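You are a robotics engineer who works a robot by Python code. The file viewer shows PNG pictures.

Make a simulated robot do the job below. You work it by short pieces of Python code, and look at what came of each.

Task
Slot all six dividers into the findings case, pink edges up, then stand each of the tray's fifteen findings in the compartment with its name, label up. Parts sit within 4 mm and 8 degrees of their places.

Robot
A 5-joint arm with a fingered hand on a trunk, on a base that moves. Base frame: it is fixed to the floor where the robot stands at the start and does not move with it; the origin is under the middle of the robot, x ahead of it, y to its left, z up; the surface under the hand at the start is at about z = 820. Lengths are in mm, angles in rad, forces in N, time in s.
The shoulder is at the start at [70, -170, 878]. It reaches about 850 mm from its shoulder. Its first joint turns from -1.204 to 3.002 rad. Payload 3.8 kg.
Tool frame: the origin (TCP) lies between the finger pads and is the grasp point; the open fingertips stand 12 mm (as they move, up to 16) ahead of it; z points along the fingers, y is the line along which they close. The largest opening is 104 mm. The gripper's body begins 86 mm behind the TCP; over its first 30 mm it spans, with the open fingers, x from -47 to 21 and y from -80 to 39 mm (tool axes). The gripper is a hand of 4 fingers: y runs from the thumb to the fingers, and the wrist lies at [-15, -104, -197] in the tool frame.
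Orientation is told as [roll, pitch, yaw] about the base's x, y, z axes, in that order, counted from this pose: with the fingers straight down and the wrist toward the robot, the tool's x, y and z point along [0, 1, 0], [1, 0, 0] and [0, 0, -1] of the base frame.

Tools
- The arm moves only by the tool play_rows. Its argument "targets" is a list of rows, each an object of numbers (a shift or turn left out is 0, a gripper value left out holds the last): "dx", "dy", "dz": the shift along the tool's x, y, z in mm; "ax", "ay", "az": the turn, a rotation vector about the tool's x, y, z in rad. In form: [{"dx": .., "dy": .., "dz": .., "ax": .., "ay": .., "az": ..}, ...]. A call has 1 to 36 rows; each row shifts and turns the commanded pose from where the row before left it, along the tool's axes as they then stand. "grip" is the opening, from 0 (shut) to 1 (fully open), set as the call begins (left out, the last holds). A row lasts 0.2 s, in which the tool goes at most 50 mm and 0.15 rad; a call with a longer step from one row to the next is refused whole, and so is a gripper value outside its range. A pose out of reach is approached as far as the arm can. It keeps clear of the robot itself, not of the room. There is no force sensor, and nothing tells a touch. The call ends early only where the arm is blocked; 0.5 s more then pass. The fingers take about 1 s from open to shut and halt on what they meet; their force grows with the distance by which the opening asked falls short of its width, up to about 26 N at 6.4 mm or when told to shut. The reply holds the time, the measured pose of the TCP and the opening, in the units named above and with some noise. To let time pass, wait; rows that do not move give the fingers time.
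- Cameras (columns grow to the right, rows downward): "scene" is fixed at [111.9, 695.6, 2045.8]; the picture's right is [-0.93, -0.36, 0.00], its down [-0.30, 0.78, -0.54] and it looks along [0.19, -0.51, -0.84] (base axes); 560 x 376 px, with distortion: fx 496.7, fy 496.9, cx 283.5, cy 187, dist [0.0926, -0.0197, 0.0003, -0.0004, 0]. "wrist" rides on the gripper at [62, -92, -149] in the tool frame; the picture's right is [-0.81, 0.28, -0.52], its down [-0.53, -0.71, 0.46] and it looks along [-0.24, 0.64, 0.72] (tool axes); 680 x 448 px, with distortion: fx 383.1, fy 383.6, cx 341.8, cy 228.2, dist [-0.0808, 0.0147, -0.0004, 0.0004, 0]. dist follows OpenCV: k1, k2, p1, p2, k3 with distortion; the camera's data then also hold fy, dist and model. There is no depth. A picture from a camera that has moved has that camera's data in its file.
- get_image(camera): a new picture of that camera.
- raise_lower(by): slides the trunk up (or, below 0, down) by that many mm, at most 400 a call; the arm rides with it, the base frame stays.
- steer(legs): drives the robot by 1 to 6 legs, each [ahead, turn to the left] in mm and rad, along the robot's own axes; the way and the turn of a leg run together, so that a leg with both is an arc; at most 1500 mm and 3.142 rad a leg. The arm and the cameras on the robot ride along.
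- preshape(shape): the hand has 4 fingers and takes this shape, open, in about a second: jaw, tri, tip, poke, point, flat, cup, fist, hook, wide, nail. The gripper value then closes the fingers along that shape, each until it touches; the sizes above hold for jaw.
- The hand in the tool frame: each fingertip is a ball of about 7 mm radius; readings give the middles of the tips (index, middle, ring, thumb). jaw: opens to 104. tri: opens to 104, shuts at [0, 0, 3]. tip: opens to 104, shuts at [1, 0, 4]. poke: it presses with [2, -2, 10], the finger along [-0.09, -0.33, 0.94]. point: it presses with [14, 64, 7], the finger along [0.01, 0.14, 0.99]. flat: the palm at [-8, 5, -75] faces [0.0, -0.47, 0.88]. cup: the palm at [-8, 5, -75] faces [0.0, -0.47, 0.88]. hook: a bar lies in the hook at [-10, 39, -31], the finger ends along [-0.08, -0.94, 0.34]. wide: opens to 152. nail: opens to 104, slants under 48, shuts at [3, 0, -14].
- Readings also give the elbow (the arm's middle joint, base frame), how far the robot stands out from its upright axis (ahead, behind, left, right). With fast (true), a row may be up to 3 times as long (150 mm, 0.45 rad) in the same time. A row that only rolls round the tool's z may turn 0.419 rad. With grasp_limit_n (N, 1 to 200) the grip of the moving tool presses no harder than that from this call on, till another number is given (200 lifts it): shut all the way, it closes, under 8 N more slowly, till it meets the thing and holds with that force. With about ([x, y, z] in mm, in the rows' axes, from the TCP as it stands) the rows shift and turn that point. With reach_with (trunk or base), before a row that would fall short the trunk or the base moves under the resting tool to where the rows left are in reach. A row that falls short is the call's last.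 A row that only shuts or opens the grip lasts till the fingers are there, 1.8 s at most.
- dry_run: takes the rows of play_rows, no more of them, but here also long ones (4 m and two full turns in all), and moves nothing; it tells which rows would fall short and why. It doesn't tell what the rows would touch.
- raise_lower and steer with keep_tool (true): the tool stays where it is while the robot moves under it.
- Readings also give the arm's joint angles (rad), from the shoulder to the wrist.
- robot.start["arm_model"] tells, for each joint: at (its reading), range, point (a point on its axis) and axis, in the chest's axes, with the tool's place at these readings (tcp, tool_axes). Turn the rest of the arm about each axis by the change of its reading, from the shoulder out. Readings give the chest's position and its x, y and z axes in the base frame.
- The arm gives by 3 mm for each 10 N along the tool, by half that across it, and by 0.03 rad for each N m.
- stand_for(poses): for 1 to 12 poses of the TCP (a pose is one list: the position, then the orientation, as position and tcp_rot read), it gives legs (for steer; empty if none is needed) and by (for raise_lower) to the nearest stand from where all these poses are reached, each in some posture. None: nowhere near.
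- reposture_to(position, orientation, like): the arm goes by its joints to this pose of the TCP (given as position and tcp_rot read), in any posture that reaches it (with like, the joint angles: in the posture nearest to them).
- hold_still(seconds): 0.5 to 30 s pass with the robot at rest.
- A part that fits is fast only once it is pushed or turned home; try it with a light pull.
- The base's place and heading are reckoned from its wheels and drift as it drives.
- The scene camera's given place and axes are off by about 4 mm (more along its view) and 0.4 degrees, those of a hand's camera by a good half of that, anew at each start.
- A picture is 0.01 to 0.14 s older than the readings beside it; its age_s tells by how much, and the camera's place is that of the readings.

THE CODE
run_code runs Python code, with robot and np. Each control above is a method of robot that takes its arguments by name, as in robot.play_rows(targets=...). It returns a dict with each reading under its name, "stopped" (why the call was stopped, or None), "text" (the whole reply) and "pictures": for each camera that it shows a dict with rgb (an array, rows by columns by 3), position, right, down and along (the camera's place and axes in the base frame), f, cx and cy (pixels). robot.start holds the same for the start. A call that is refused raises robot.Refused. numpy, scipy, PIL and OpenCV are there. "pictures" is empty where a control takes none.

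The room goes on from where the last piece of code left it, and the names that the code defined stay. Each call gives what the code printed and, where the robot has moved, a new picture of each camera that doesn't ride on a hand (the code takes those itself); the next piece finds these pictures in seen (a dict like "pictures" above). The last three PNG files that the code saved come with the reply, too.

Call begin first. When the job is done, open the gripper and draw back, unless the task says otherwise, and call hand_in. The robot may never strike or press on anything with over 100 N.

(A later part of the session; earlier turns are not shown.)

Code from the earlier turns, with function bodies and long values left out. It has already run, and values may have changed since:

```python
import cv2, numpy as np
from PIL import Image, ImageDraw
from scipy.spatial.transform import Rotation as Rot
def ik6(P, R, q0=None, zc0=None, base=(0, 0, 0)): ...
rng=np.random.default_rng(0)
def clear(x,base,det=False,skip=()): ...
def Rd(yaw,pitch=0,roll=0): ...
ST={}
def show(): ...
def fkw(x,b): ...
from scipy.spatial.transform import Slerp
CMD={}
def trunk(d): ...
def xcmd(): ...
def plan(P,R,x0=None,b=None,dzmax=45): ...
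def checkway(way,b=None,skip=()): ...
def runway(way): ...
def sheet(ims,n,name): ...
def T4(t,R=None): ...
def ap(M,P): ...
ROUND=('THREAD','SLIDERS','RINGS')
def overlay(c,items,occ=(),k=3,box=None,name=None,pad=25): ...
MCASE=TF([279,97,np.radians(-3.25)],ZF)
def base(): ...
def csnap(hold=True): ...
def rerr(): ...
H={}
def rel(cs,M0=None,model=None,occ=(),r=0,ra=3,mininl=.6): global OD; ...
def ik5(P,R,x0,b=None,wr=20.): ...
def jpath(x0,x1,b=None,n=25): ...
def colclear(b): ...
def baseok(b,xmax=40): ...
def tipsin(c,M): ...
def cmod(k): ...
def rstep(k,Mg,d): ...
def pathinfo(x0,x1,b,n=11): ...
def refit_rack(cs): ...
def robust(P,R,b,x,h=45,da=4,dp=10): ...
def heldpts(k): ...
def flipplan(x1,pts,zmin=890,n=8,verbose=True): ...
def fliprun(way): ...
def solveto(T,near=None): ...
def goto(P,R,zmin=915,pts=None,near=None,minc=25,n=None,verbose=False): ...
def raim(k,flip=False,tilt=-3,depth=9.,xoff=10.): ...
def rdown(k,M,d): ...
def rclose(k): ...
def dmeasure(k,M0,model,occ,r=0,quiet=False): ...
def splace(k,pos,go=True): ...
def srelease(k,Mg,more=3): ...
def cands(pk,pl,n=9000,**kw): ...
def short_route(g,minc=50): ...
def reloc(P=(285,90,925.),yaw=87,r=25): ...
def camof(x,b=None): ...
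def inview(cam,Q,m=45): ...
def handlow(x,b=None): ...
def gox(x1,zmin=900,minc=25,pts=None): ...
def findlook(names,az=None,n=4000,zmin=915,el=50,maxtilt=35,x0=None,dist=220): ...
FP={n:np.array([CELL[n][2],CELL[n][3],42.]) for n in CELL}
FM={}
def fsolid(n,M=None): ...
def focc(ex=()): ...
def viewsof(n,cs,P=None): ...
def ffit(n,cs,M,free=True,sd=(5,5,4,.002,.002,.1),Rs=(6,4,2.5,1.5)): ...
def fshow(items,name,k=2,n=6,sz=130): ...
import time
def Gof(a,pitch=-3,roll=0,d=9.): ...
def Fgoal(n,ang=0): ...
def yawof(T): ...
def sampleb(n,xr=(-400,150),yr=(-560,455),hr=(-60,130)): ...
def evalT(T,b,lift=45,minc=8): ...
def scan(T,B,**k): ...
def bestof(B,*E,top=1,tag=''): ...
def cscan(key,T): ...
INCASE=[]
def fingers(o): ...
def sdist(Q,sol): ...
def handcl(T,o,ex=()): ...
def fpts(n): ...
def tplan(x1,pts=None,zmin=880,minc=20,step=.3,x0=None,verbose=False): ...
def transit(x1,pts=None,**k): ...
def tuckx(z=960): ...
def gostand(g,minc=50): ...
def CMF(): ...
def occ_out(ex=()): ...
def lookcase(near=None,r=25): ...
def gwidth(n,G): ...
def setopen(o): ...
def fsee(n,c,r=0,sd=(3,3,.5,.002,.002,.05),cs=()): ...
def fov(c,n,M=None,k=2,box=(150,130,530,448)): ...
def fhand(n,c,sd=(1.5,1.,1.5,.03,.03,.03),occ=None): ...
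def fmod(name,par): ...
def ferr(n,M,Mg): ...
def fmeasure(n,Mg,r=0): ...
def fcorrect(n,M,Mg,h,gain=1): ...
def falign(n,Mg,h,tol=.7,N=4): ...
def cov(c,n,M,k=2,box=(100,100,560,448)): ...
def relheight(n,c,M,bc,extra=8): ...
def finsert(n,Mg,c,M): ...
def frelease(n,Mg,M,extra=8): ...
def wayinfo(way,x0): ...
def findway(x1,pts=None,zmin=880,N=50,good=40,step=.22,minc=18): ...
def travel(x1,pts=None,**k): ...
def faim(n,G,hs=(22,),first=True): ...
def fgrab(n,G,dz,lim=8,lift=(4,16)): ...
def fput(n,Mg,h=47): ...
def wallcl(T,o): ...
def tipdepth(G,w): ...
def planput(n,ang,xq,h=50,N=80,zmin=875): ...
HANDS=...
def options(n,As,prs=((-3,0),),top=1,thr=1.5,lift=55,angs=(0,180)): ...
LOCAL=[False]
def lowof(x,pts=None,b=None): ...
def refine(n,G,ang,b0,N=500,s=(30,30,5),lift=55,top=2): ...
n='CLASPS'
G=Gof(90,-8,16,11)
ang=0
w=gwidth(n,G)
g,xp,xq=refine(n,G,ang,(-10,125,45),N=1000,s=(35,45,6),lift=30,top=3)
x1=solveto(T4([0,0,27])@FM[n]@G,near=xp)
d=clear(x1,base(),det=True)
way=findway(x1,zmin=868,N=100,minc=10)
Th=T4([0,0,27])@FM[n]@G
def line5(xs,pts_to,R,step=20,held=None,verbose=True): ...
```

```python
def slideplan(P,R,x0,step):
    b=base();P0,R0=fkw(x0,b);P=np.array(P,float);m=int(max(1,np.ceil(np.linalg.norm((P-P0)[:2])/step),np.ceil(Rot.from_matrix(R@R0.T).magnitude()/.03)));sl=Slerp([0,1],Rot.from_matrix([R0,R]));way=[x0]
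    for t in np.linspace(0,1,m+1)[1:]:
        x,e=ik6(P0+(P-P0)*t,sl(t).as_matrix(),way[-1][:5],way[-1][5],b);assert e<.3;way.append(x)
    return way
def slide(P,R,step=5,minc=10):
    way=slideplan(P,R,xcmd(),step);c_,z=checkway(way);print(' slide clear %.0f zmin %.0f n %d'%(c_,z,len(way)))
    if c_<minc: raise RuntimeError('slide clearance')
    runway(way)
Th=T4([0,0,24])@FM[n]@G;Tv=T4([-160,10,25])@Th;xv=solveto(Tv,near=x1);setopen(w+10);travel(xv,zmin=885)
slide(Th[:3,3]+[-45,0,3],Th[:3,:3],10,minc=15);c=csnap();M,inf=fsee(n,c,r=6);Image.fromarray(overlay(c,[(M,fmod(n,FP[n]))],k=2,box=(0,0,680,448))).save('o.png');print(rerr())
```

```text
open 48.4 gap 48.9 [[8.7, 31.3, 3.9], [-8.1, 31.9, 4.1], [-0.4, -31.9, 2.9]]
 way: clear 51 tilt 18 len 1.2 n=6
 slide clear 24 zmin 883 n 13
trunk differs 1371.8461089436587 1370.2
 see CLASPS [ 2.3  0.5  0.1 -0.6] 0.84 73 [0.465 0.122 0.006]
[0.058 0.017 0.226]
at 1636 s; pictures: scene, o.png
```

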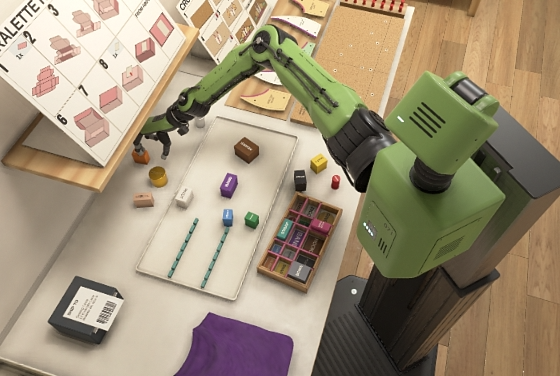

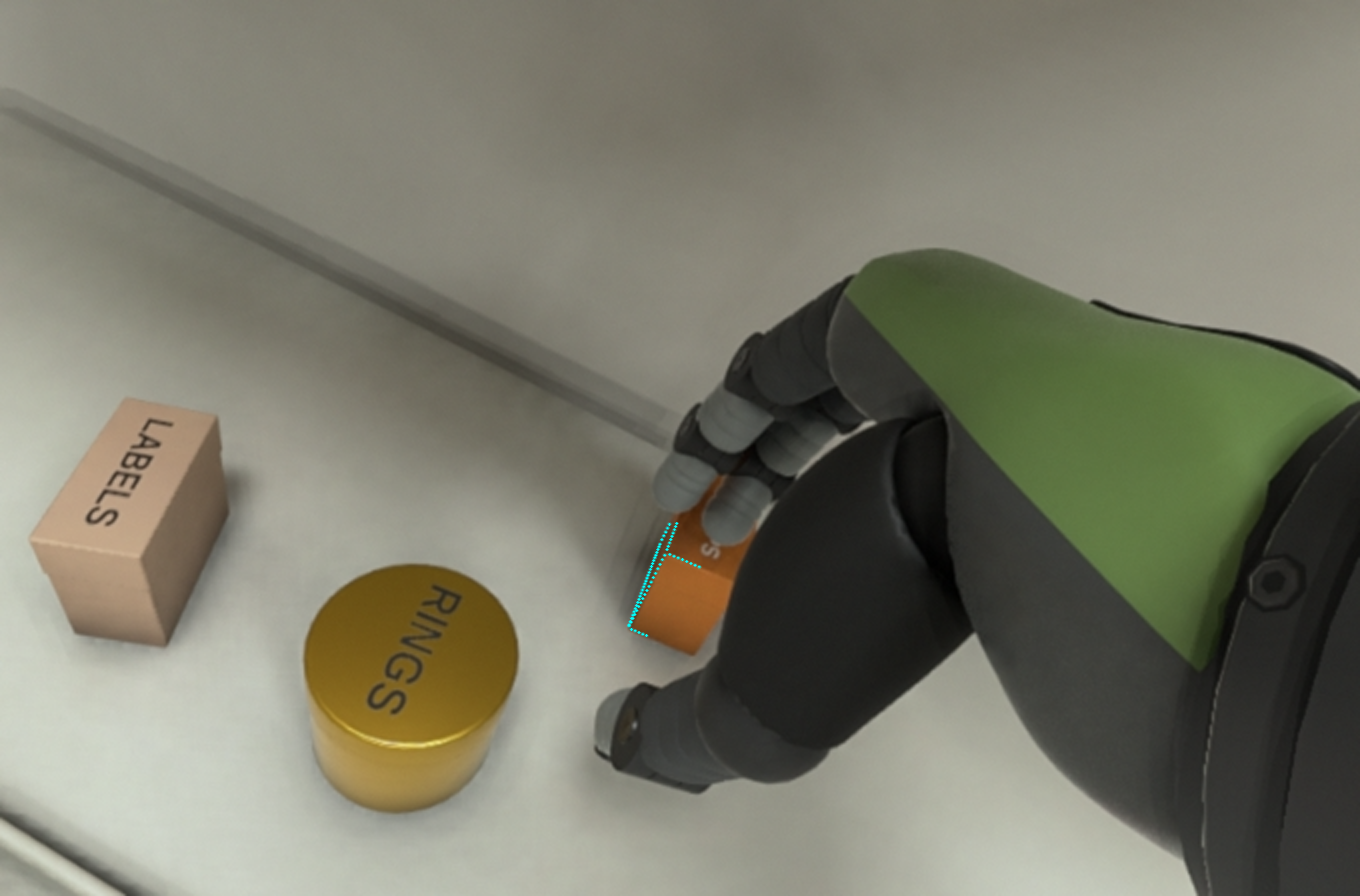

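```python
FM[n]=M;cC=c
for m in ('LABELS','RINGS'): FM[m]=fsee(m,c,r=4)[0]
Th=T4([0,0,24])@FM[n]@G;slide(Th[:3,3],Th[:3,:3],4,minc=8);c=csnap();M,inf=fsee(n,c);FM[n]=M;H['G']=G;d=(M@G)[:3,3]-c['p'];print(d,tipsin(c,M)[[0,1,3]],rerr());Image.fromarray(fov(c,n,M,3)).save('o.png')
```

```text
see LABELS [ 0.8 -0.1  0.9  0.1] 0.84 207 [0.131 0.204 0.003]
 see RINGS [ 1.1  0.7 -0.2  0. ] 0.87 176 [0.108 0.08  0.001]
 slide clear 12 zmin 878 n 13
 see CLASPS [-1.1 -0.   0.   0. ] 0.75 118 [0.28  0.084 0.004]
[ -0.601  -0.53  -24.104] [[ -8.9  31.3  19.4]
 [  7.2  32.6  14.7]
 [  0.3 -31.    9.2]] [-0.095  0.093  0.231]
at 1653 s; pictures: scene, o.png
```

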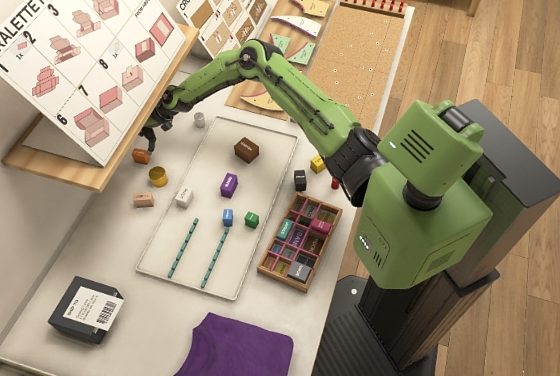

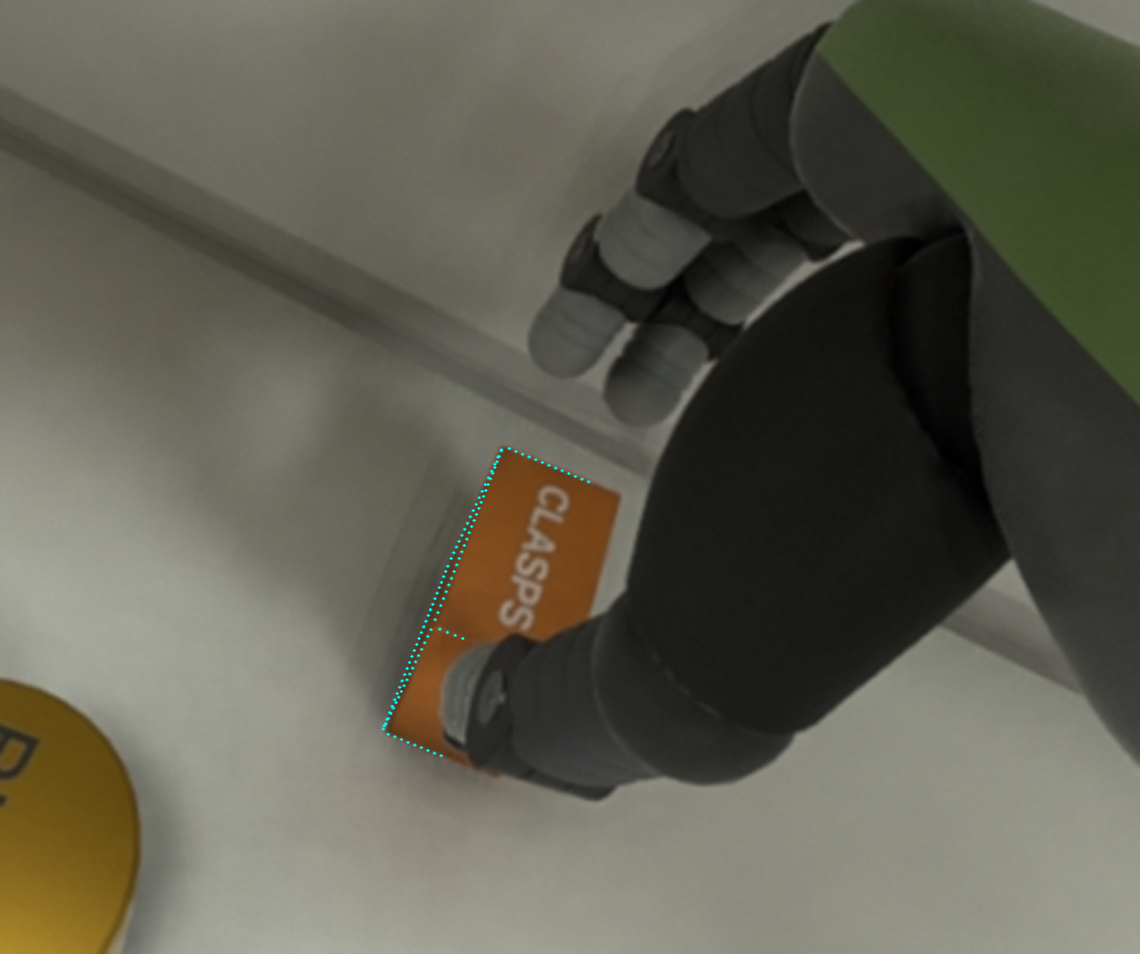

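```python
ok,ims=fgrab(n,G,24.6,lift=(4,10));print(ok)
if ok:
    P=CMD['P'].copy();R=CMD['R'].copy()
    slide(P+[-40,-8,2],R,5,minc=10);slide(P+[-90,-10,18],R,8,minc=12);slide(P+[-130,-10,42],R,8,minc=12);c=csnap();M=fhand(n,c,occ=focc([n]));ims.append(fov(c,n,M))
    Mg,x1,way=planput(n,ang,xq)
sheet(ims,2,'o.png')
```

```text
in hand [ 0.2 -2.1  0.5] [ 0.1 -0.3 -0.7] 97 0.66 open 48.4 tips [[-9.1, 32.7, -5.1], [6.9, 34.1, -9.9], [0.7, -29.6, -15.4]]
  in hand [-0.5 -1.4  0.8] [ 1.4 -2.  -0.3] 88 0.77 open 35.4 tips [[-8.8, 25.6, -6.9], [8.1, 26.0, -11.9], [1.1, -24.3, -15.1]]
  in hand [-0.3 -1.4  0.7] [ 1.6 -2.  -0.5] 88 0.75 open 35.4 tips [[-9.0, 25.6, -6.9], [7.9, 26.0, -11.9], [1.1, -24.3, -14.9]]
  in hand [-0.2 -1.4  0.6] [ 1.7 -2.  -0.6] 88 0.89 open 35.4 tips [[-9.1, 25.6, -6.9], [7.7, 26.0, -11.9], [1.0, -24.3, -14.9]]
True
 slide clear 12 zmin 868 n 10
 slide clear 31 zmin 872 n 8
 slide clear 50 zmin 890 n 6
  in hand [-0.5 -1.5  0.6] [ 1.9 -2.1 -0.3] 86 1.0 open 34.7 tips [[-8.8, 25.7, -7.0], [8.9, 25.4, -12.1], [-0.1, -25.0, -13.5]]
[  -1.      1.65    2.36   -0.13    1.28 1284.57]
 way: clear 61 tilt 19 len 1.0 n=5
[([648, 63, 930], 62), ([588, 117, 948], 81), ([512, 159, 966], 113), ([425, 184, 987], 158), ([334, 192, 1017], 149)]
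at 1697 s; pictures: scene, o.png
```

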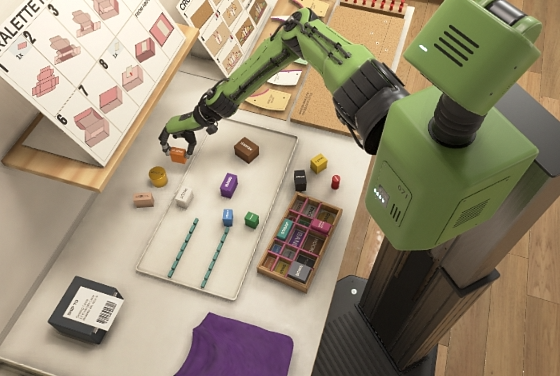

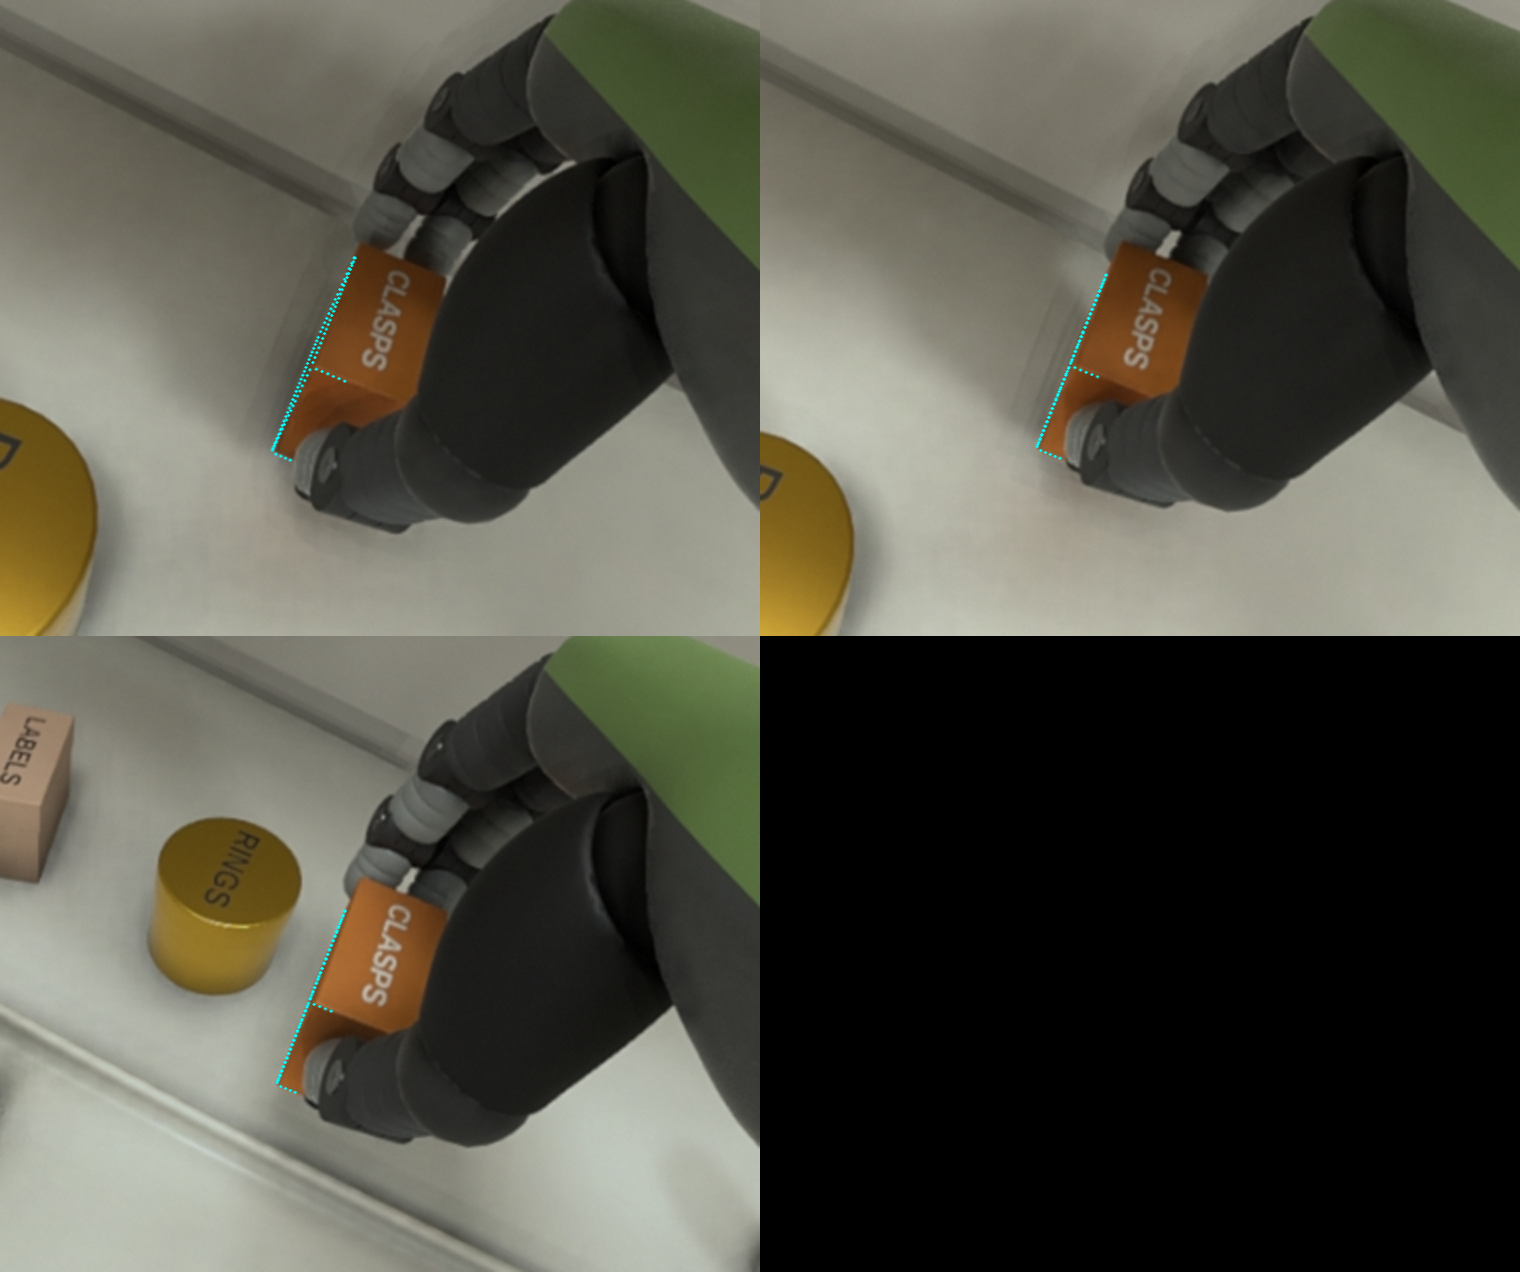

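```python
fliprun(way);trunk(x1[5]-CMD['zc']);c,M,ok=fput(n,Mg)
```

```text
in hand [-0.6 -1.4  0.7] [ 1.7 -2.  -0.3] 89 0.88 open 34.6 tips [[-6.7, 25.7, -5.9], [7.5, 25.7, -12.3], [0.1, -25.1, -13.8]]
rel [ 0.51  0.88  0.57 -0.07] score 0.88 828 0.82 0.25
  => bottom [-0.6 -0.2 50.4] rot [-0.3  0.1 -0.2] hand [-0.09 -0.05 -0.19]
 release height 9.9
  in hand [-0.7 -1.4  0.7] [ 1.6 -2.1 -0.2] 89 0.96 open 34.6 tips [[-6.6, 25.7, -5.9], [7.6, 25.7, -12.3], [0.1, -25.0, -13.8]]
rel [ 0.6  -0.82  0.19 -0.01] score 0.00 832 0.85 0.23
  => bottom [-0.7  0.  30.9] rot [-0.4  0.  -0.1] hand [-0.15 -0.04 -0.19]
  in hand [-0.5 -1.5  0.7] [ 1.  -2.1 -0.1] 89 0.78 open 34.6 tips [[-6.8, 25.9, -5.6], [7.5, 25.9, -11.9], [-0.2, -24.8, -14.0]]
rel [-0.68  0.54  0.63  0.03] score 0.00 827 0.8 0.25
  => bottom [-0.1 -0.7 22.7] rot [-1.   0.   0.1] hand [-0.09 -0.05 -0.19]
  in hand [ 0.2 -1.6  0.6] [ 1.  -2.1 -0.6] 78 0.65 open 34.6 tips [[-7.6, 25.8, -5.5], [6.6, 26.0, -11.9], [-0.6, -24.8, -13.9]]
rel [-0.52 -0.25  0.53  0.  ] score 0.00 846 0.79 0.26
  => bottom [ 0.9 -1.  14.2] rot [-1.  -0.1 -0.5] hand [-0.09 -0.05 -0.19]
  in hand [ 0.1 -1.5  0.7] [ 1.  -2.5 -0.2] 75 0.65 open 34.6 tips [[-7.4, 25.9, -5.5], [6.8, 25.9, -12.0], [-0.8, -24.8, -14.0]]
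rel [ 0.13 -0.14  0.65 -0.02] score 0.00 844 0.78 0.25
  => bottom [ 1.  -0.6  9.5] rot [-1.1 -0.4 -0.1] hand [-0.09 -0.05 -0.19]
 released 44.8 [ 30.2  30.8 -30.9]
rel [ 0.65 -0.53  0.74 -0.07] score 0.00 820 0.85 0.21
 sits [-0.3  2.2  0.1] [ 0.1 -0.1 -0.2] 0.93 95
CLASPS done
at 1716 s; pictures: scene, o.png
```

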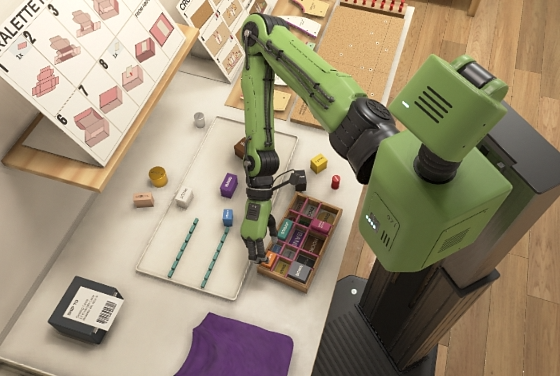

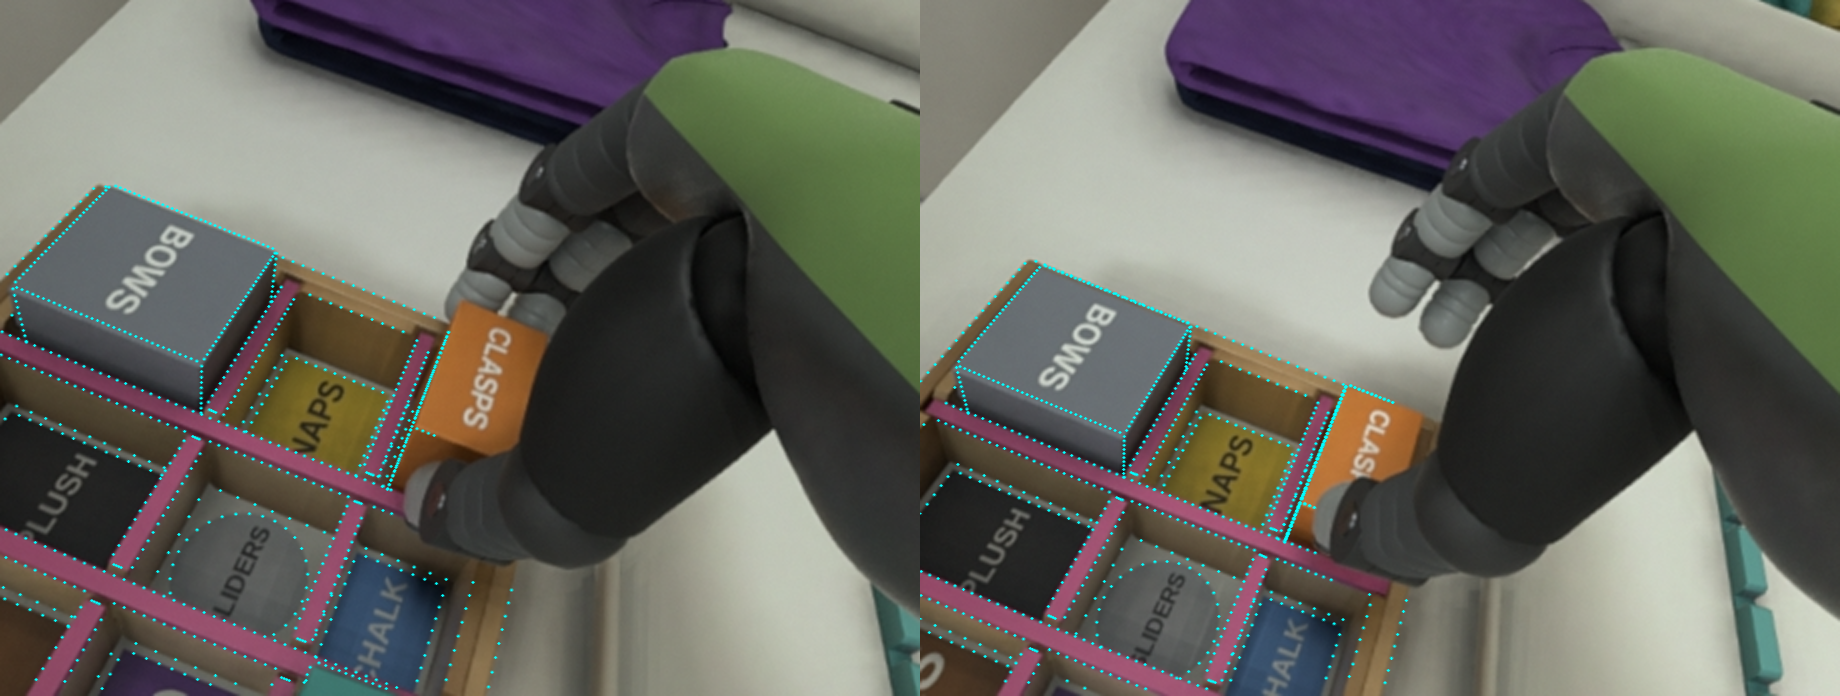

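```python
def placeroom(n,T,w):
    best=0
    for o in (w-3,w+5):
        S=np.vstack([fingers(o),HANDS])
        for d in np.arange(0,30,1.):
            Q=ap(T,S[:,:3])+[0,0,d];cl=min([(sdist(Q,fsolid(m))-S[:,3]).min() for m in INCASE]+[(sdist(Q,(MCASE,'box',(-70,-127,-7),(70,127,27.3)))-S[:,3]).min()])
            if cl>.8: break
        best=max(best,d)
    return best
def roundopts(n,b,prs=((-3,0),(-6,0),(-5,12),(-5,-12),(-5,-22),(-5,22)),d=9.5,lift=55,verbose=True,maxdrop=9):
    w=FP[n][0];out=[]
    for p,r in prs:
        PK=[];PL_=[]
        for a in range(-180,180,10):
            G=Gof(a,p,r,d);T=T4(FM[n][:3,3])@G;e=evalT(T,b,lift=lift)
            if e is not None and handcl(T,w+11,[n])[0]>5: PK.append((e[0],a,e))
            T=Fgoal(n,0)@G;e=evalT(T,b)
            if e is not None:
                dr=placeroom(n,T,w)
                if dr<=maxdrop: PL_.append((e[0]-.03*dr,a,e,dr))
        if PK and PL_:
            k1=max(PK,key=lambda t:t[0]);k2=max(PL_,key=lambda t:t[0]);out.append((min(k1[0],k2[0]),p,r,k1,k2))
            if verbose: print(n,p,r,'pick a%d %.2f'%(k1[1],k1[0]),k1[2][1].round(1),'m%.2f c%.0f'%k1[2][2:4],'| place a%d %.2f drop %d'%(k2[1],k2[0],k2[3]),k2[2][1].round(1),'m%.2f'%k2[2][2])
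    return out
ro=roundopts('RINGS',base())
for p,r in ((-8,-10),(-6,-22),(-6,12),(-6,22),(-8,0)):
    G=Gof(90,p,r,10.5)
    for ang in (0,180):
        e1=evalT(FM['LABELS']@G,base());e2=evalT(Fgoal('LABELS',ang)@G,base())
        if e1 and e2: print(p,r,ang,e1[:4],e2[:4])
for b_ in ((-51,407,46),(-83,315,52),(-65,360,49)): print(b_);roundopts('RINGS',(b_[0],b_[1],np.radians(b_[2])))
```

```text
(-51, 407, 46)
RINGS -5 22 pick a-30 2.98 [  -1.     1.5    0.9    0.1    2.8 1222.6] m0.20 c52 | place a30 2.84 drop 7 [  -0.8    0.6    0.4    1.3    1.1 1438.9] m0.31
(-83, 315, 52)
(-65, 360, 49)
at 1716 s; pictures: none, as the robot has not moved
```

```python
n='LABELS';G=Gof(90,-6,-18,10.5);ang=0;w=gwidth(n,G);g,xp,xq=refine(n,G,ang,(-60,380,48),N=900,s=(35,45,5),top=3);print(w,tipdepth(G,w),handcl(FM[n]@G,w+10,[n]),placeroom(n,Fgoal(n,ang)@G,w))
def planpick(n,G,xp,h=45,zmin=880):
    x1=solveto(T4([0,0,h])@FM[n]@G,near=xp);print(x1.round(2),round(clear(x1,base())));way=findway(x1,zmin=zmin,N=80)
    print([(fkw(x,base())[0].round().astype(int).tolist(),round(clear(x,base()))) for x in way]);return x1,way
gostand(g,minc=60);c=lookcase(near=xq);x1,way=planpick(n,G,xp);print(solveto(T4([0,0,50])@Fgoal(n,ang)@G,near=xq))
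```

```text
LABELS 2.67 n=502 [-52. 380.  47.] [  -0.95    1.66    1.16   -0.08    1.77 1236.36] m0.20 c27 [1.  0.8 4.3] | [  -1.04    0.82    0.82    1.09    0.1  1420.28] m0.11 c116 [0.6 5.  4.2]
LABELS 2.67 n=502 [-46. 383.  45.] [  -0.95    1.7     1.2    -0.1     1.78 1231.3 ] m0.20 c27 [1.  1.1 4.3] | [  -1.06    0.85    0.88    1.07    0.1  1417.11] m0.10 c116 [0.5 4.9 4.1]
LABELS 2.66 n=502 [-44. 387.  45.] [  -0.94    1.67    1.19   -0.09    1.76 1234.97] m0.21 c27 [1.  0.9 4.3] | [  -1.05    0.84    0.85    1.09    0.1  1416.14] m0.10 c116 [0.6 4.9 4.2]
47.3 [10.5  5.1 12.7] (15.0, 'table') 9.0
[[0.0, -0.95], [-293.26, 0.0], [0.0, 0.9], [328.93, 0.0], [0.0, 0.01]] [135.  92.]
tcp [404.397 381.49  960.   ] rpy [-0.1 -0.2 84.2] open 44.8 base [-55.8 377.3  46.4] q [  -0.993    1.63     2.058   -0.133    1.126 1396.9  ] t 1731.4
Traceback (most recent call last):
  File "code193", line 5, in <module>
    gostand(g,minc=60);c=lookcase(near=xq);x1,way=planpick(n,G,xp);print(solveto(T4([0,0,50])@Fgoal(n,ang)@G,near=xq))
                         ~~~~~~~~^^^^^^^^^
  File "code166", line 48, in lookcase
    transit(best[1],zmin=890);c=rel([csnap()],MCASE,CMF(),occ_out(),r=r,ra=3,mininl=.55)[0];show();return c
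            ~~~~^^^
TypeError: 'NoneType' object is not subscriptable
at 1731 s; pictures: scene
```

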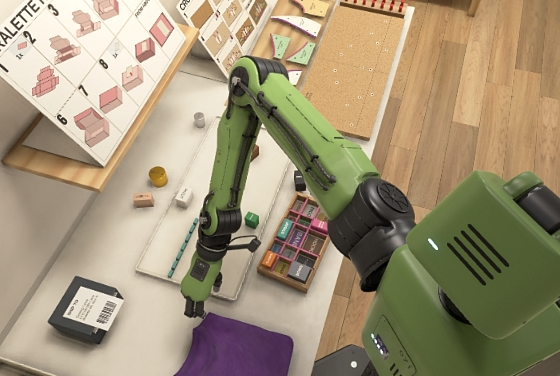

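```python
def lookcase(near=None,r=25):
    b=base();best=None
    for p,ro in ((-3,0),(-10,-18),(-10,18),(-20,0),(8,0),(-20,-25),(-20,25)):
        for yaw in range(-180,180,15):
            R=Rd(yaw,p,ro);P=ap(MCASE,[0,0,0])[0]-R[:,0]*55+R[:,1]*10;P[2]=920
            e=evalT(T4(P,R),b,lift=10,minc=30)
            if e is None: continue
            s=e[0]-.25*np.abs(e[1]-(xcmd() if near is None else near))[:5].sum()
            if best is None or s>best[0]: best=(s,e[1],yaw)
        if best is not None: break
    travel(best[1],zmin=890);c=rel([csnap()],MCASE,CMF(),occ_out(),r=r,ra=3,mininl=.55)[0];show();return c
c=lookcase(near=xq);overlay(c,[(MCASE,CMF())],k=2,name='o.png');x1,way=planpick(n,G,xp);print(solveto(T4([0,0,50])@Fgoal(n,ang)@G,near=xq))
```

```text
way: clear 148 tilt 21 len 1.2 n=6
rel [-0.34  7.49  0.67  0.24] score 0.86 1575 0.85 0.28
tcp [332.857  75.429 920.1  ] rpy [ 17.6 -10.   62.9] open 44.8 base [-51.9 372.6  46.2] q [  -1.091    0.976    1.052    1.031    0.927 1447.   ] t 1740.8
[  -0.96    1.69    1.18   -0.1     1.79 1278.81] 35
 way: clear 36 tilt 21 len 1.2 n=7
[([403, 54, 914], 175), ([478, 33, 922], 175), ([555, 14, 947], 108), ([632, -3, 959], 55), ([704, -17, 951], 37), ([729, 61, 909], 40), ([733, 141, 900], 36)]
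[  -1.041    0.827    0.865    1.057    0.101 1473.398]
at 1741 s; pictures: scene, o.png
```

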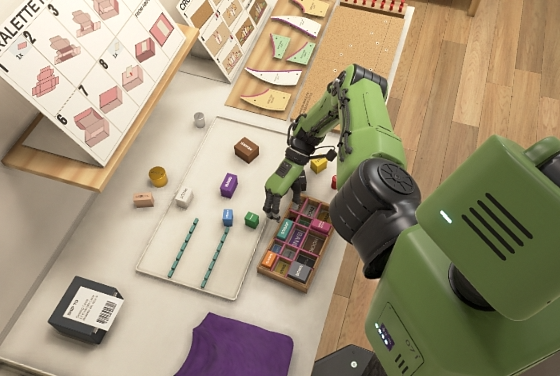

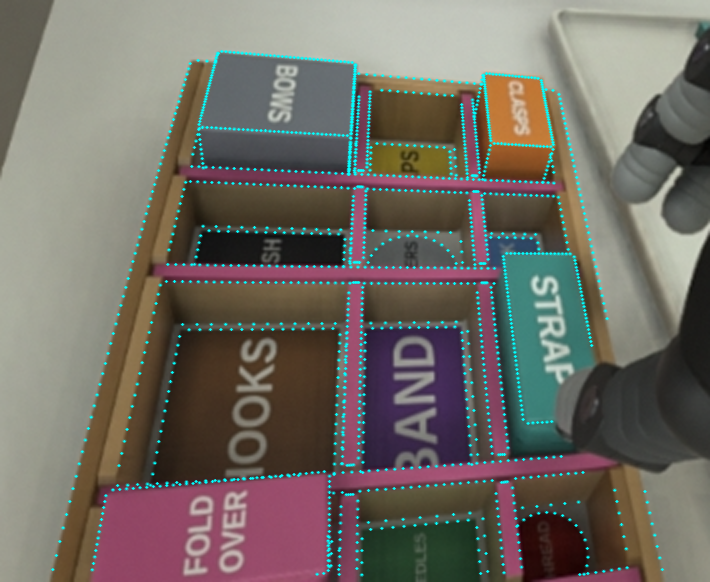

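```python
setopen(w+10);fliprun(way);trunk(x1[5]-CMD['zc']);c,dz,ims=faim(n,G,hs=(24,));t=tipsin(c,FM[n])
assert abs(t[0,0]+t[1,0])<4
ok,i2=fgrab(n,G,dz+.7);sheet(ims+i2,2,'o.png');print(ok)
if ok: Mg,x1,way=planput(n,ang,xq,h=48)
```

```text
open 57.8 gap 58.5 [[9.0, 36.4, 4.1], [-8.5, 36.6, 4.4], [-0.5, -36.6, 2.6]]
 see LABELS [-0.5  0.7 -0.2 -0.4] 0.68 207 [0.247 0.118 0.004]
 see LABELS [ 1.4  0.  -0.  -0.5] 0.75 173 [0.288 0.118 0.004]
 aim [  0.7  -0.5 -24.7] [[-9.3, 36.0, 14.8], [7.4, 35.8, 19.9], [-0.3, -36.9, 11.2]]
  in hand [0.5 0.2 1.1] [-0.2 -0.1 -0.3] 105 0.68 open 57.8 tips [[-9.1, 36.4, -10.9], [7.6, 36.1, -5.8], [-0.2, -36.6, -14.5]]
  in hand [ 0.6 -1.4  1.3] [-0.1  1.4 -1.3] 88 0.84 open 43.6 tips [[-8.1, 29.6, -12.8], [8.1, 28.5, -6.2], [0.3, -28.9, -15.0]]
  in hand [ 1.3 -0.9  0.3] [ 0.2  2.1 -1.2] 88 0.95 open 43.6 tips [[-8.7, 29.0, -12.2], [7.5, 27.9, -5.3], [-0.3, -29.5, -14.0]]
  in hand [ 1.5 -0.8  0. ] [ 0.3  2.  -1.2] 88 0.94 open 43.6 tips [[-8.9, 28.9, -11.9], [7.3, 27.8, -5.1], [-0.5, -29.7, -13.6]]
True
[  -1.03    0.81    0.86    1.06    0.05 1473.9 ]
 way: clear 28 tilt 23 len 1.8 n=9
[([719, 205, 913], 35), ([704, 270, 927], 40), ([686, 335, 946], 50), ([657, 278, 910], 64), ([613, 219, 909], 90), ([556, 159, 935], 124), ([487, 101, 935], 183), ([407, 48, 914], 172), ([319, 2, 910], 164)]
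at 1768 s; pictures: scene, o.png
```

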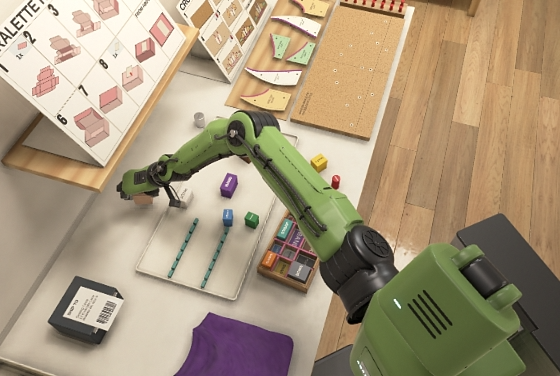

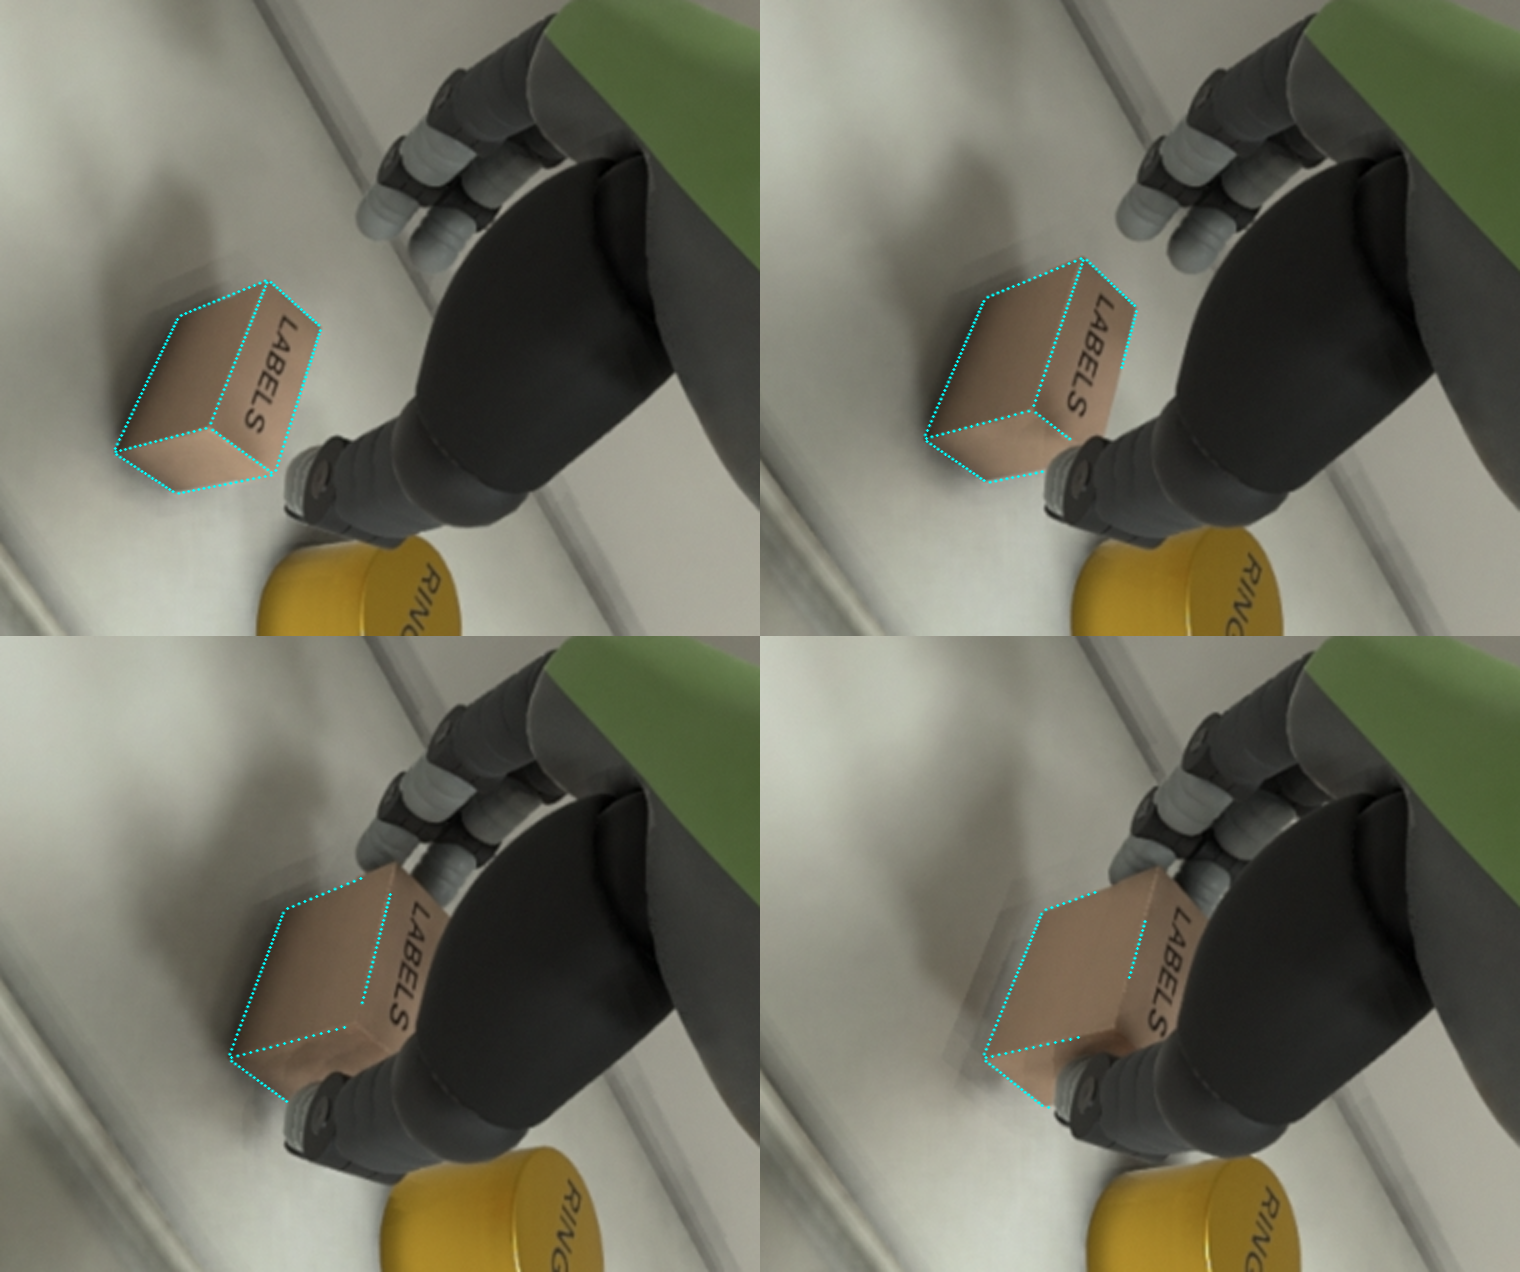

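```python
fliprun(way);trunk(x1[5]-CMD['zc']);c,M,ok=fput(n,Mg,h=40)
```

```text
in hand [ 1.7 -0.8 -0.5] [ 0.5  2.1 -1.2] 86 0.91 open 42.9 tips [[-11.3, 29.1, -11.3], [6.6, 28.6, -5.1], [-2.8, -30.1, -12.7]]
rel [ 0.27 -0.94  0.84 -0.01] score 0.79 1730 0.77 0.26
  => bottom [-0.2  0.9 47.6] rot [ 0.3  0.2 -0.1] hand [-0.03  0.17 -0.13]
  in hand [ 1.6 -0.8 -0.4] [ 0.5  1.9 -0.9] 86 0.91 open 42.9 tips [[-11.1, 29.2, -11.3], [6.8, 28.7, -5.2], [-2.9, -30.0, -12.8]]
rel [ 0.87  0.48  0.81 -0.09] score 0.00 1692 0.77 0.26
  => bottom [-0.3 -0.3 39.6] rot [0.3 0.  0.2] hand [ 0.14  0.17 -0.13]
 release height 8.6
  in hand [ 1.6 -0.8 -0.4] [ 0.5  2.  -1.1] 86 0.92 open 42.9 tips [[-11.1, 29.1, -11.4], [6.7, 28.7, -5.1], [-2.8, -30.0, -12.8]]
rel [-0.81 -0.38  0.67  0.08] score 0.00 1636 0.78 0.27
  => bottom [-0.2 -0.2 30.9] rot [ 0.3  0.1 -0. ] hand [ 0.14  0.17 -0.13]
  in hand [ 1.4 -1.  -0. ] [ 0.7  1.2 -0.7] 86 0.91 open 42.9 tips [[-10.8, 29.4, -11.7], [7.1, 28.8, -5.7], [-3.0, -29.8, -13.1]]
rel [-0.18 -0.22  0.3  -0.04] score 0.00 1597 0.76 0.29
  => bottom [ 0.  -0.2 23.9] rot [ 0.5 -0.6  0.4] hand [ 0.14  0.17 -0.13]
  in hand [ 1.2 -1.   0.2] [ 0.5  0.8 -0.6] 29 1.0 open 42.9 tips [[-10.7, 29.4, -11.8], [7.3, 28.7, -6.0], [-2.9, -29.9, -13.4]]
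rel [-0.01  0.01  0.4   0.05] score 0.00 1545 0.75 0.29
  => bottom [-0.  -0.1 15.8] rot [ 0.5 -0.9  0.7] hand [ 0.2   0.22 -0.01]
  in hand [ 1.2 -0.9  0.6] [ 0.4  0.6 -0.5] 25 0.96 open 43.3 tips [[-10.7, 29.3, -12.1], [7.3, 28.6, -6.4], [-1.0, -28.9, -13.5]]
rel [ 1.16  0.11  0.25 -0.06] score 0.00 1465 0.76 0.3
  => bottom [ 0.1 -0.5 10.3] rot [ 0.2 -1.3  0.6] hand [-0.09  0.12 -0.13]
 released 52.5 [ 34.   33.4 -34.5]
rel [-1.    0.01  0.58  0.04] score 0.00 1706 0.77 0.28
 sits [-0.6 -0.2  0.9] [ 0.9 -1.1  0.4] 0.86 126
LABELS done
at 1799 s; pictures: scene, o.png
```

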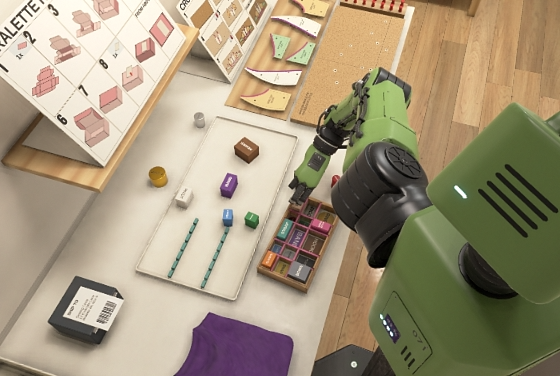

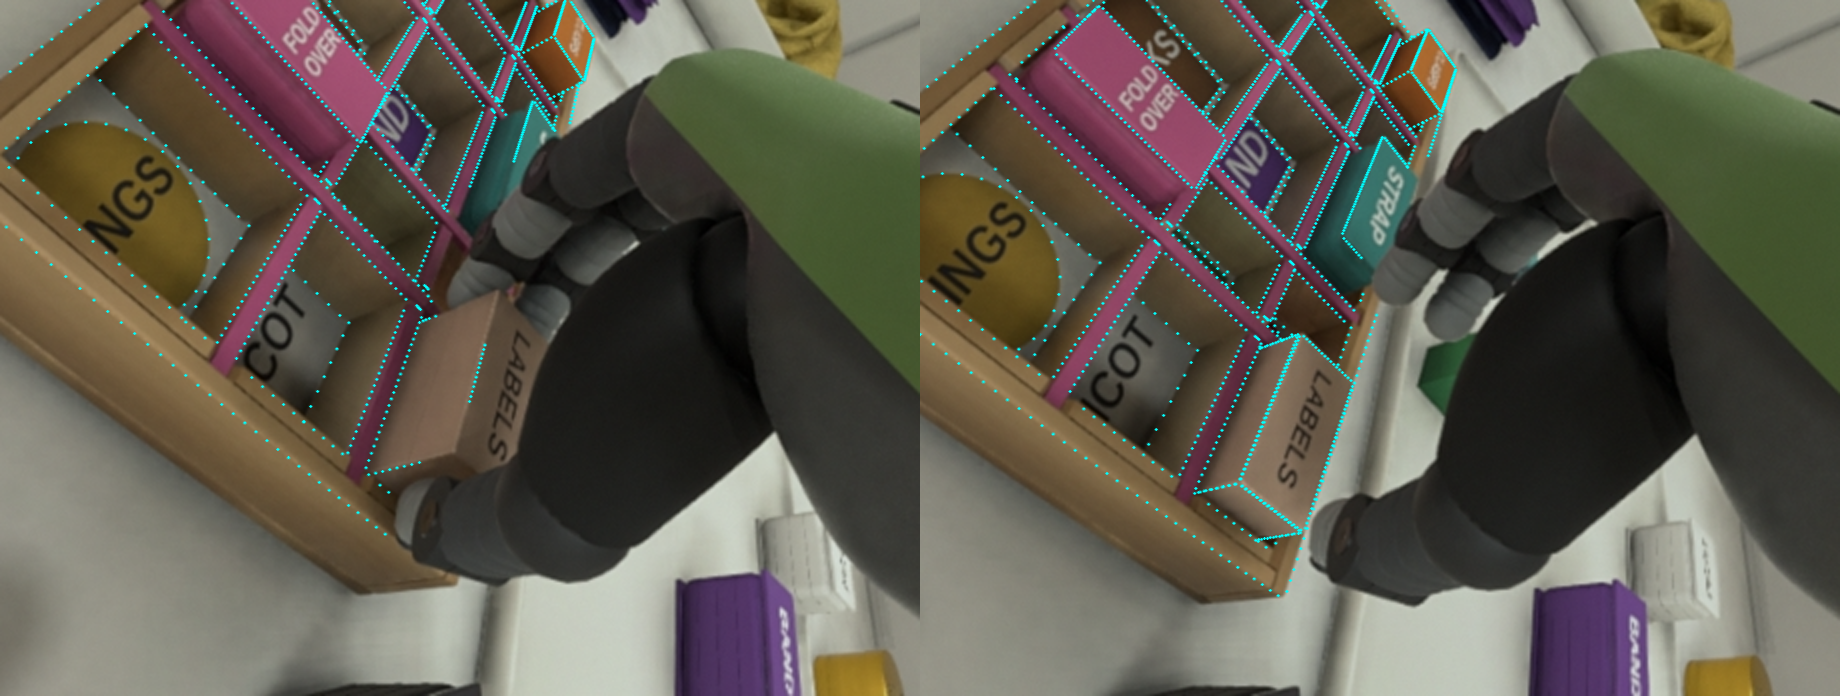

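```python
t0=time.time()
print('here');roundopts('RINGS',base())
for b_ in ((60,400,15),(20,430,20),(100,400,5),(40,380,25),(90,350,20),(-20,440,10)):
    bb=(b_[0],b_[1],np.radians(b_[2]));print(b_,round(colclear(np.array(bb))));roundopts('RINGS',bb,prs=((-3,0),(-8,0),(-5,12),(-5,-12),(-5,20)))
    G=Gof(0,-3,0,9);e1=evalT(FM['CHALK']@G,bb);e2=evalT(Fgoal('CHALK')@G,bb);print('   CHALK',e1 and round(e1[0],2),e2 and round(e2[0],2));roundopts('THREAD',bb,prs=((-3,0),))
print(time.time()-t0)
```

```text
here
(60, 400, 15) 40
RINGS -5 20 pick a-20 3.08 [  -0.9    2.1    1.5   -0.1    2.7 1138.8] m0.25 c45 | place a20 2.45 drop 7 [  -1.1    0.9    1.3    0.7    1.  1427.8] m0.07
   CHALK 3.09 None
(20, 430, 20) 22
RINGS -5 12 pick a-10 2.60 [  -0.9    2.     1.2    0.1    2.6 1135.8] m0.22 c30 | place a30 2.55 drop 7 [  -1.     0.9    1.2    0.7    0.9 1433.2] m0.10
RINGS -5 20 pick a-20 3.01 [  -0.9    2.     1.3    0.1    2.7 1133.9] m0.26 c45 | place a20 2.75 drop 7 [  -1.     0.9    1.1    0.8    1.1 1431. ] m0.14
   CHALK 3.13 None
(100, 400, 5) 33
RINGS -5 12 pick a-20 2.29 [  -1.     2.4    1.6   -0.3    2.9 1145.1] m0.10 c32 | place a-140 1.78 drop 7 [  -0.7    0.5    2.    -1.9    2.8 1397.2] m0.07
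RINGS -5 20 pick a-50 2.15 [   0.3    0.4    1.4   -1.     1.1 1307.2] m0.84 c45 | place a10 2.50 drop 7 [  -1.1    0.9    1.4    0.6    1.  1426.2] m0.08
   CHALK 3.07 None
(40, 380, 25) 64
   CHALK 3.0 None
(90, 350, 20) 71
   CHALK 2.9 None
(-20, 440, 10) 28
RINGS -8 0 pick a-30 1.24 [   0.8    0.5    0.7   -0.8    0.5 1263.5] m0.63 c23 | place a30 2.97 drop 9 [  -0.9    1.     1.4    0.4    0.8 1424.6] m0.21
RINGS -5 12 pick a-50 -0.73 [   0.8    0.5    1.    -1.2    0.8 1159.4] m0.81 c22 | place a10 3.00 drop 7 [  -0.9    1.     1.3    0.4    1.1 1432.3] m0.24
RINGS -5 20 pick a-50 2.44 [   0.9    0.5    0.3   -0.4    0.9 1322. ] m0.24 c45 | place a10 3.02 drop 7 [  -0.9    1.     1.3    0.6    1.3 1407.6] m0.21
   CHALK 3.17 1.24
THREAD -3 0 pick a20 3.16 [  -0.9    1.1    1.1    0.6    1.  1381.2] m0.22 c120 | place a10 2.89 drop 6 [  -0.9    1.1    1.7   -0.2    1.1 1397.3] m0.30
26.40973472595215
at 1799 s; pictures: none, as the robot has not moved
```

```python
def roundsearch(n,B,p,r,d=9.5,lift=55,maxdrop=9,top=3,step=15):
    w=FP[n][0];A=range(-180,180,step);PKT=[(a,T4(FM[n][:3,3])@Gof(a,p,r,d)) for a in A];PKT=[(a,T) for a,T in PKT if handcl(T,w+11,[n])[0]>5]
    PLT=[(a,Fgoal(n,0)@Gof(a,p,r,d)) for a in A];PLT=[(a,T,placeroom(n,T,w)) for a,T in PLT];dmin=min(t[2] for t in PLT);PLT=[t for t in PLT if t[2]<=max(maxdrop,dmin)];out=[]
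    for b in B:
        L=[(e[0]-.03*dr,a,e,dr) for a,T,dr in PLT for e in [evalT(T,b)] if e is not None]
        if not L: continue
        k2=max(L,key=lambda t:t[0])
        if k2[0]<2: continue
        K=[(e[0],a,e) for a,T in PKT for e in [evalT(T,b,lift=lift)] if e is not None]
        if K: k1=max(K,key=lambda t:t[0]);out.append((min(k1[0],k2[0]),b,k1,k2))
    out.sort(key=lambda t:-t[0])
    for s,b,k1,k2 in out[:top]: print(n,p,r,'%.2f'%s,np.round([b[0],b[1],np.degrees(b[2])]),'pick a%d'%k1[1],k1[2][1].round(1),'m%.2f c%.0f'%k1[2][2:4],'| place a%d drop %d'%(k2[1],k2[3]),k2[2][1].round(1),'m%.2f'%k2[2][2])
    return out
t0=time.time();B=sampleb(700,xr=(-120,130),yr=(-330,450),hr=(0,100))
for p,r in ((-7,0),(-5,-13),(-5,13)): o_=roundsearch('RINGS',B,p,r)
print(time.time()-t0)
```

```text
RINGS -7 0 2.37 [ -42. -216.   79.] pick a0 [   0.4    0.8    0.5   -0.7    1.1 1373.5] m0.47 c27 | place a150 drop 9 [  -1.     1.8    2.2    0.1    0.8 1262.2] m0.10
RINGS -7 0 2.32 [ -51. -259.   85.] pick a0 [   0.6    0.8    0.2   -0.6    1.1 1349.4] m0.19 c27 | place a150 drop 9 [  -1.     1.7    2.1    0.1    0.8 1276.6] m0.12
RINGS -7 0 2.26 [ -62. -269.   82.] pick a0 [   0.6    0.8    0.4   -0.7    1.  1313.6] m0.35 c27 | place a150 drop 9 [  -1.     1.8    2.1    0.2    0.9 1253.9] m0.17
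RINGS -5 -13 2.22 [ -43. -225.   84.] pick a15 [   0.5    0.8    0.2   -0.6    0.8 1374.4] m0.21 c23 | place a150 drop 8 [  -1.1    1.5    2.3   -0.2    0.4 1291.3] m0.08
RINGS -5 -13 2.19 [ -42. -216.   79.] pick a15 [   0.5    0.8    0.5   -0.7    0.8 1362.5] m0.47 c23 | place a150 drop 8 [  -1.     1.6    2.3   -0.2    0.5 1265.5] m0.11
RINGS -5 -13 2.17 [ -51. -259.   85.] pick a15 [   0.6    0.8    0.2   -0.6    0.7 1336.1] m0.21 c23 | place a150 drop 8 [  -1.     1.5    2.2   -0.1    0.5 1282.5] m0.14
RINGS -5 13 2.54 [ -62. -269.   82.] pick a-15 [   0.6    0.8    0.3   -0.7    1.4 1329.3] m0.31 c33 | place a165 drop 7 [  -1.     2.1    2.     0.6    1.1 1219.1] m0.16
RINGS -5 13 2.44 [ -77. -212.   72.] pick a-15 [   0.6    0.7    0.5   -0.8    1.3 1318.5] m0.49 c33 | place a165 drop 7 [  -1.     2.3    2.     0.6    1.  1201.4] m0.18
RINGS -5 13 2.35 [-110. -217.   74.] pick a-15 [   0.8    0.8    0.3   -0.7    1.1 1273. ] m0.26 c33 | place a165 drop 7 [  -1.     2.2    1.9    0.7    1.  1225.3] m0.10
35.57503008842468
at 1799 s; pictures: none, as the robot has not moved
```

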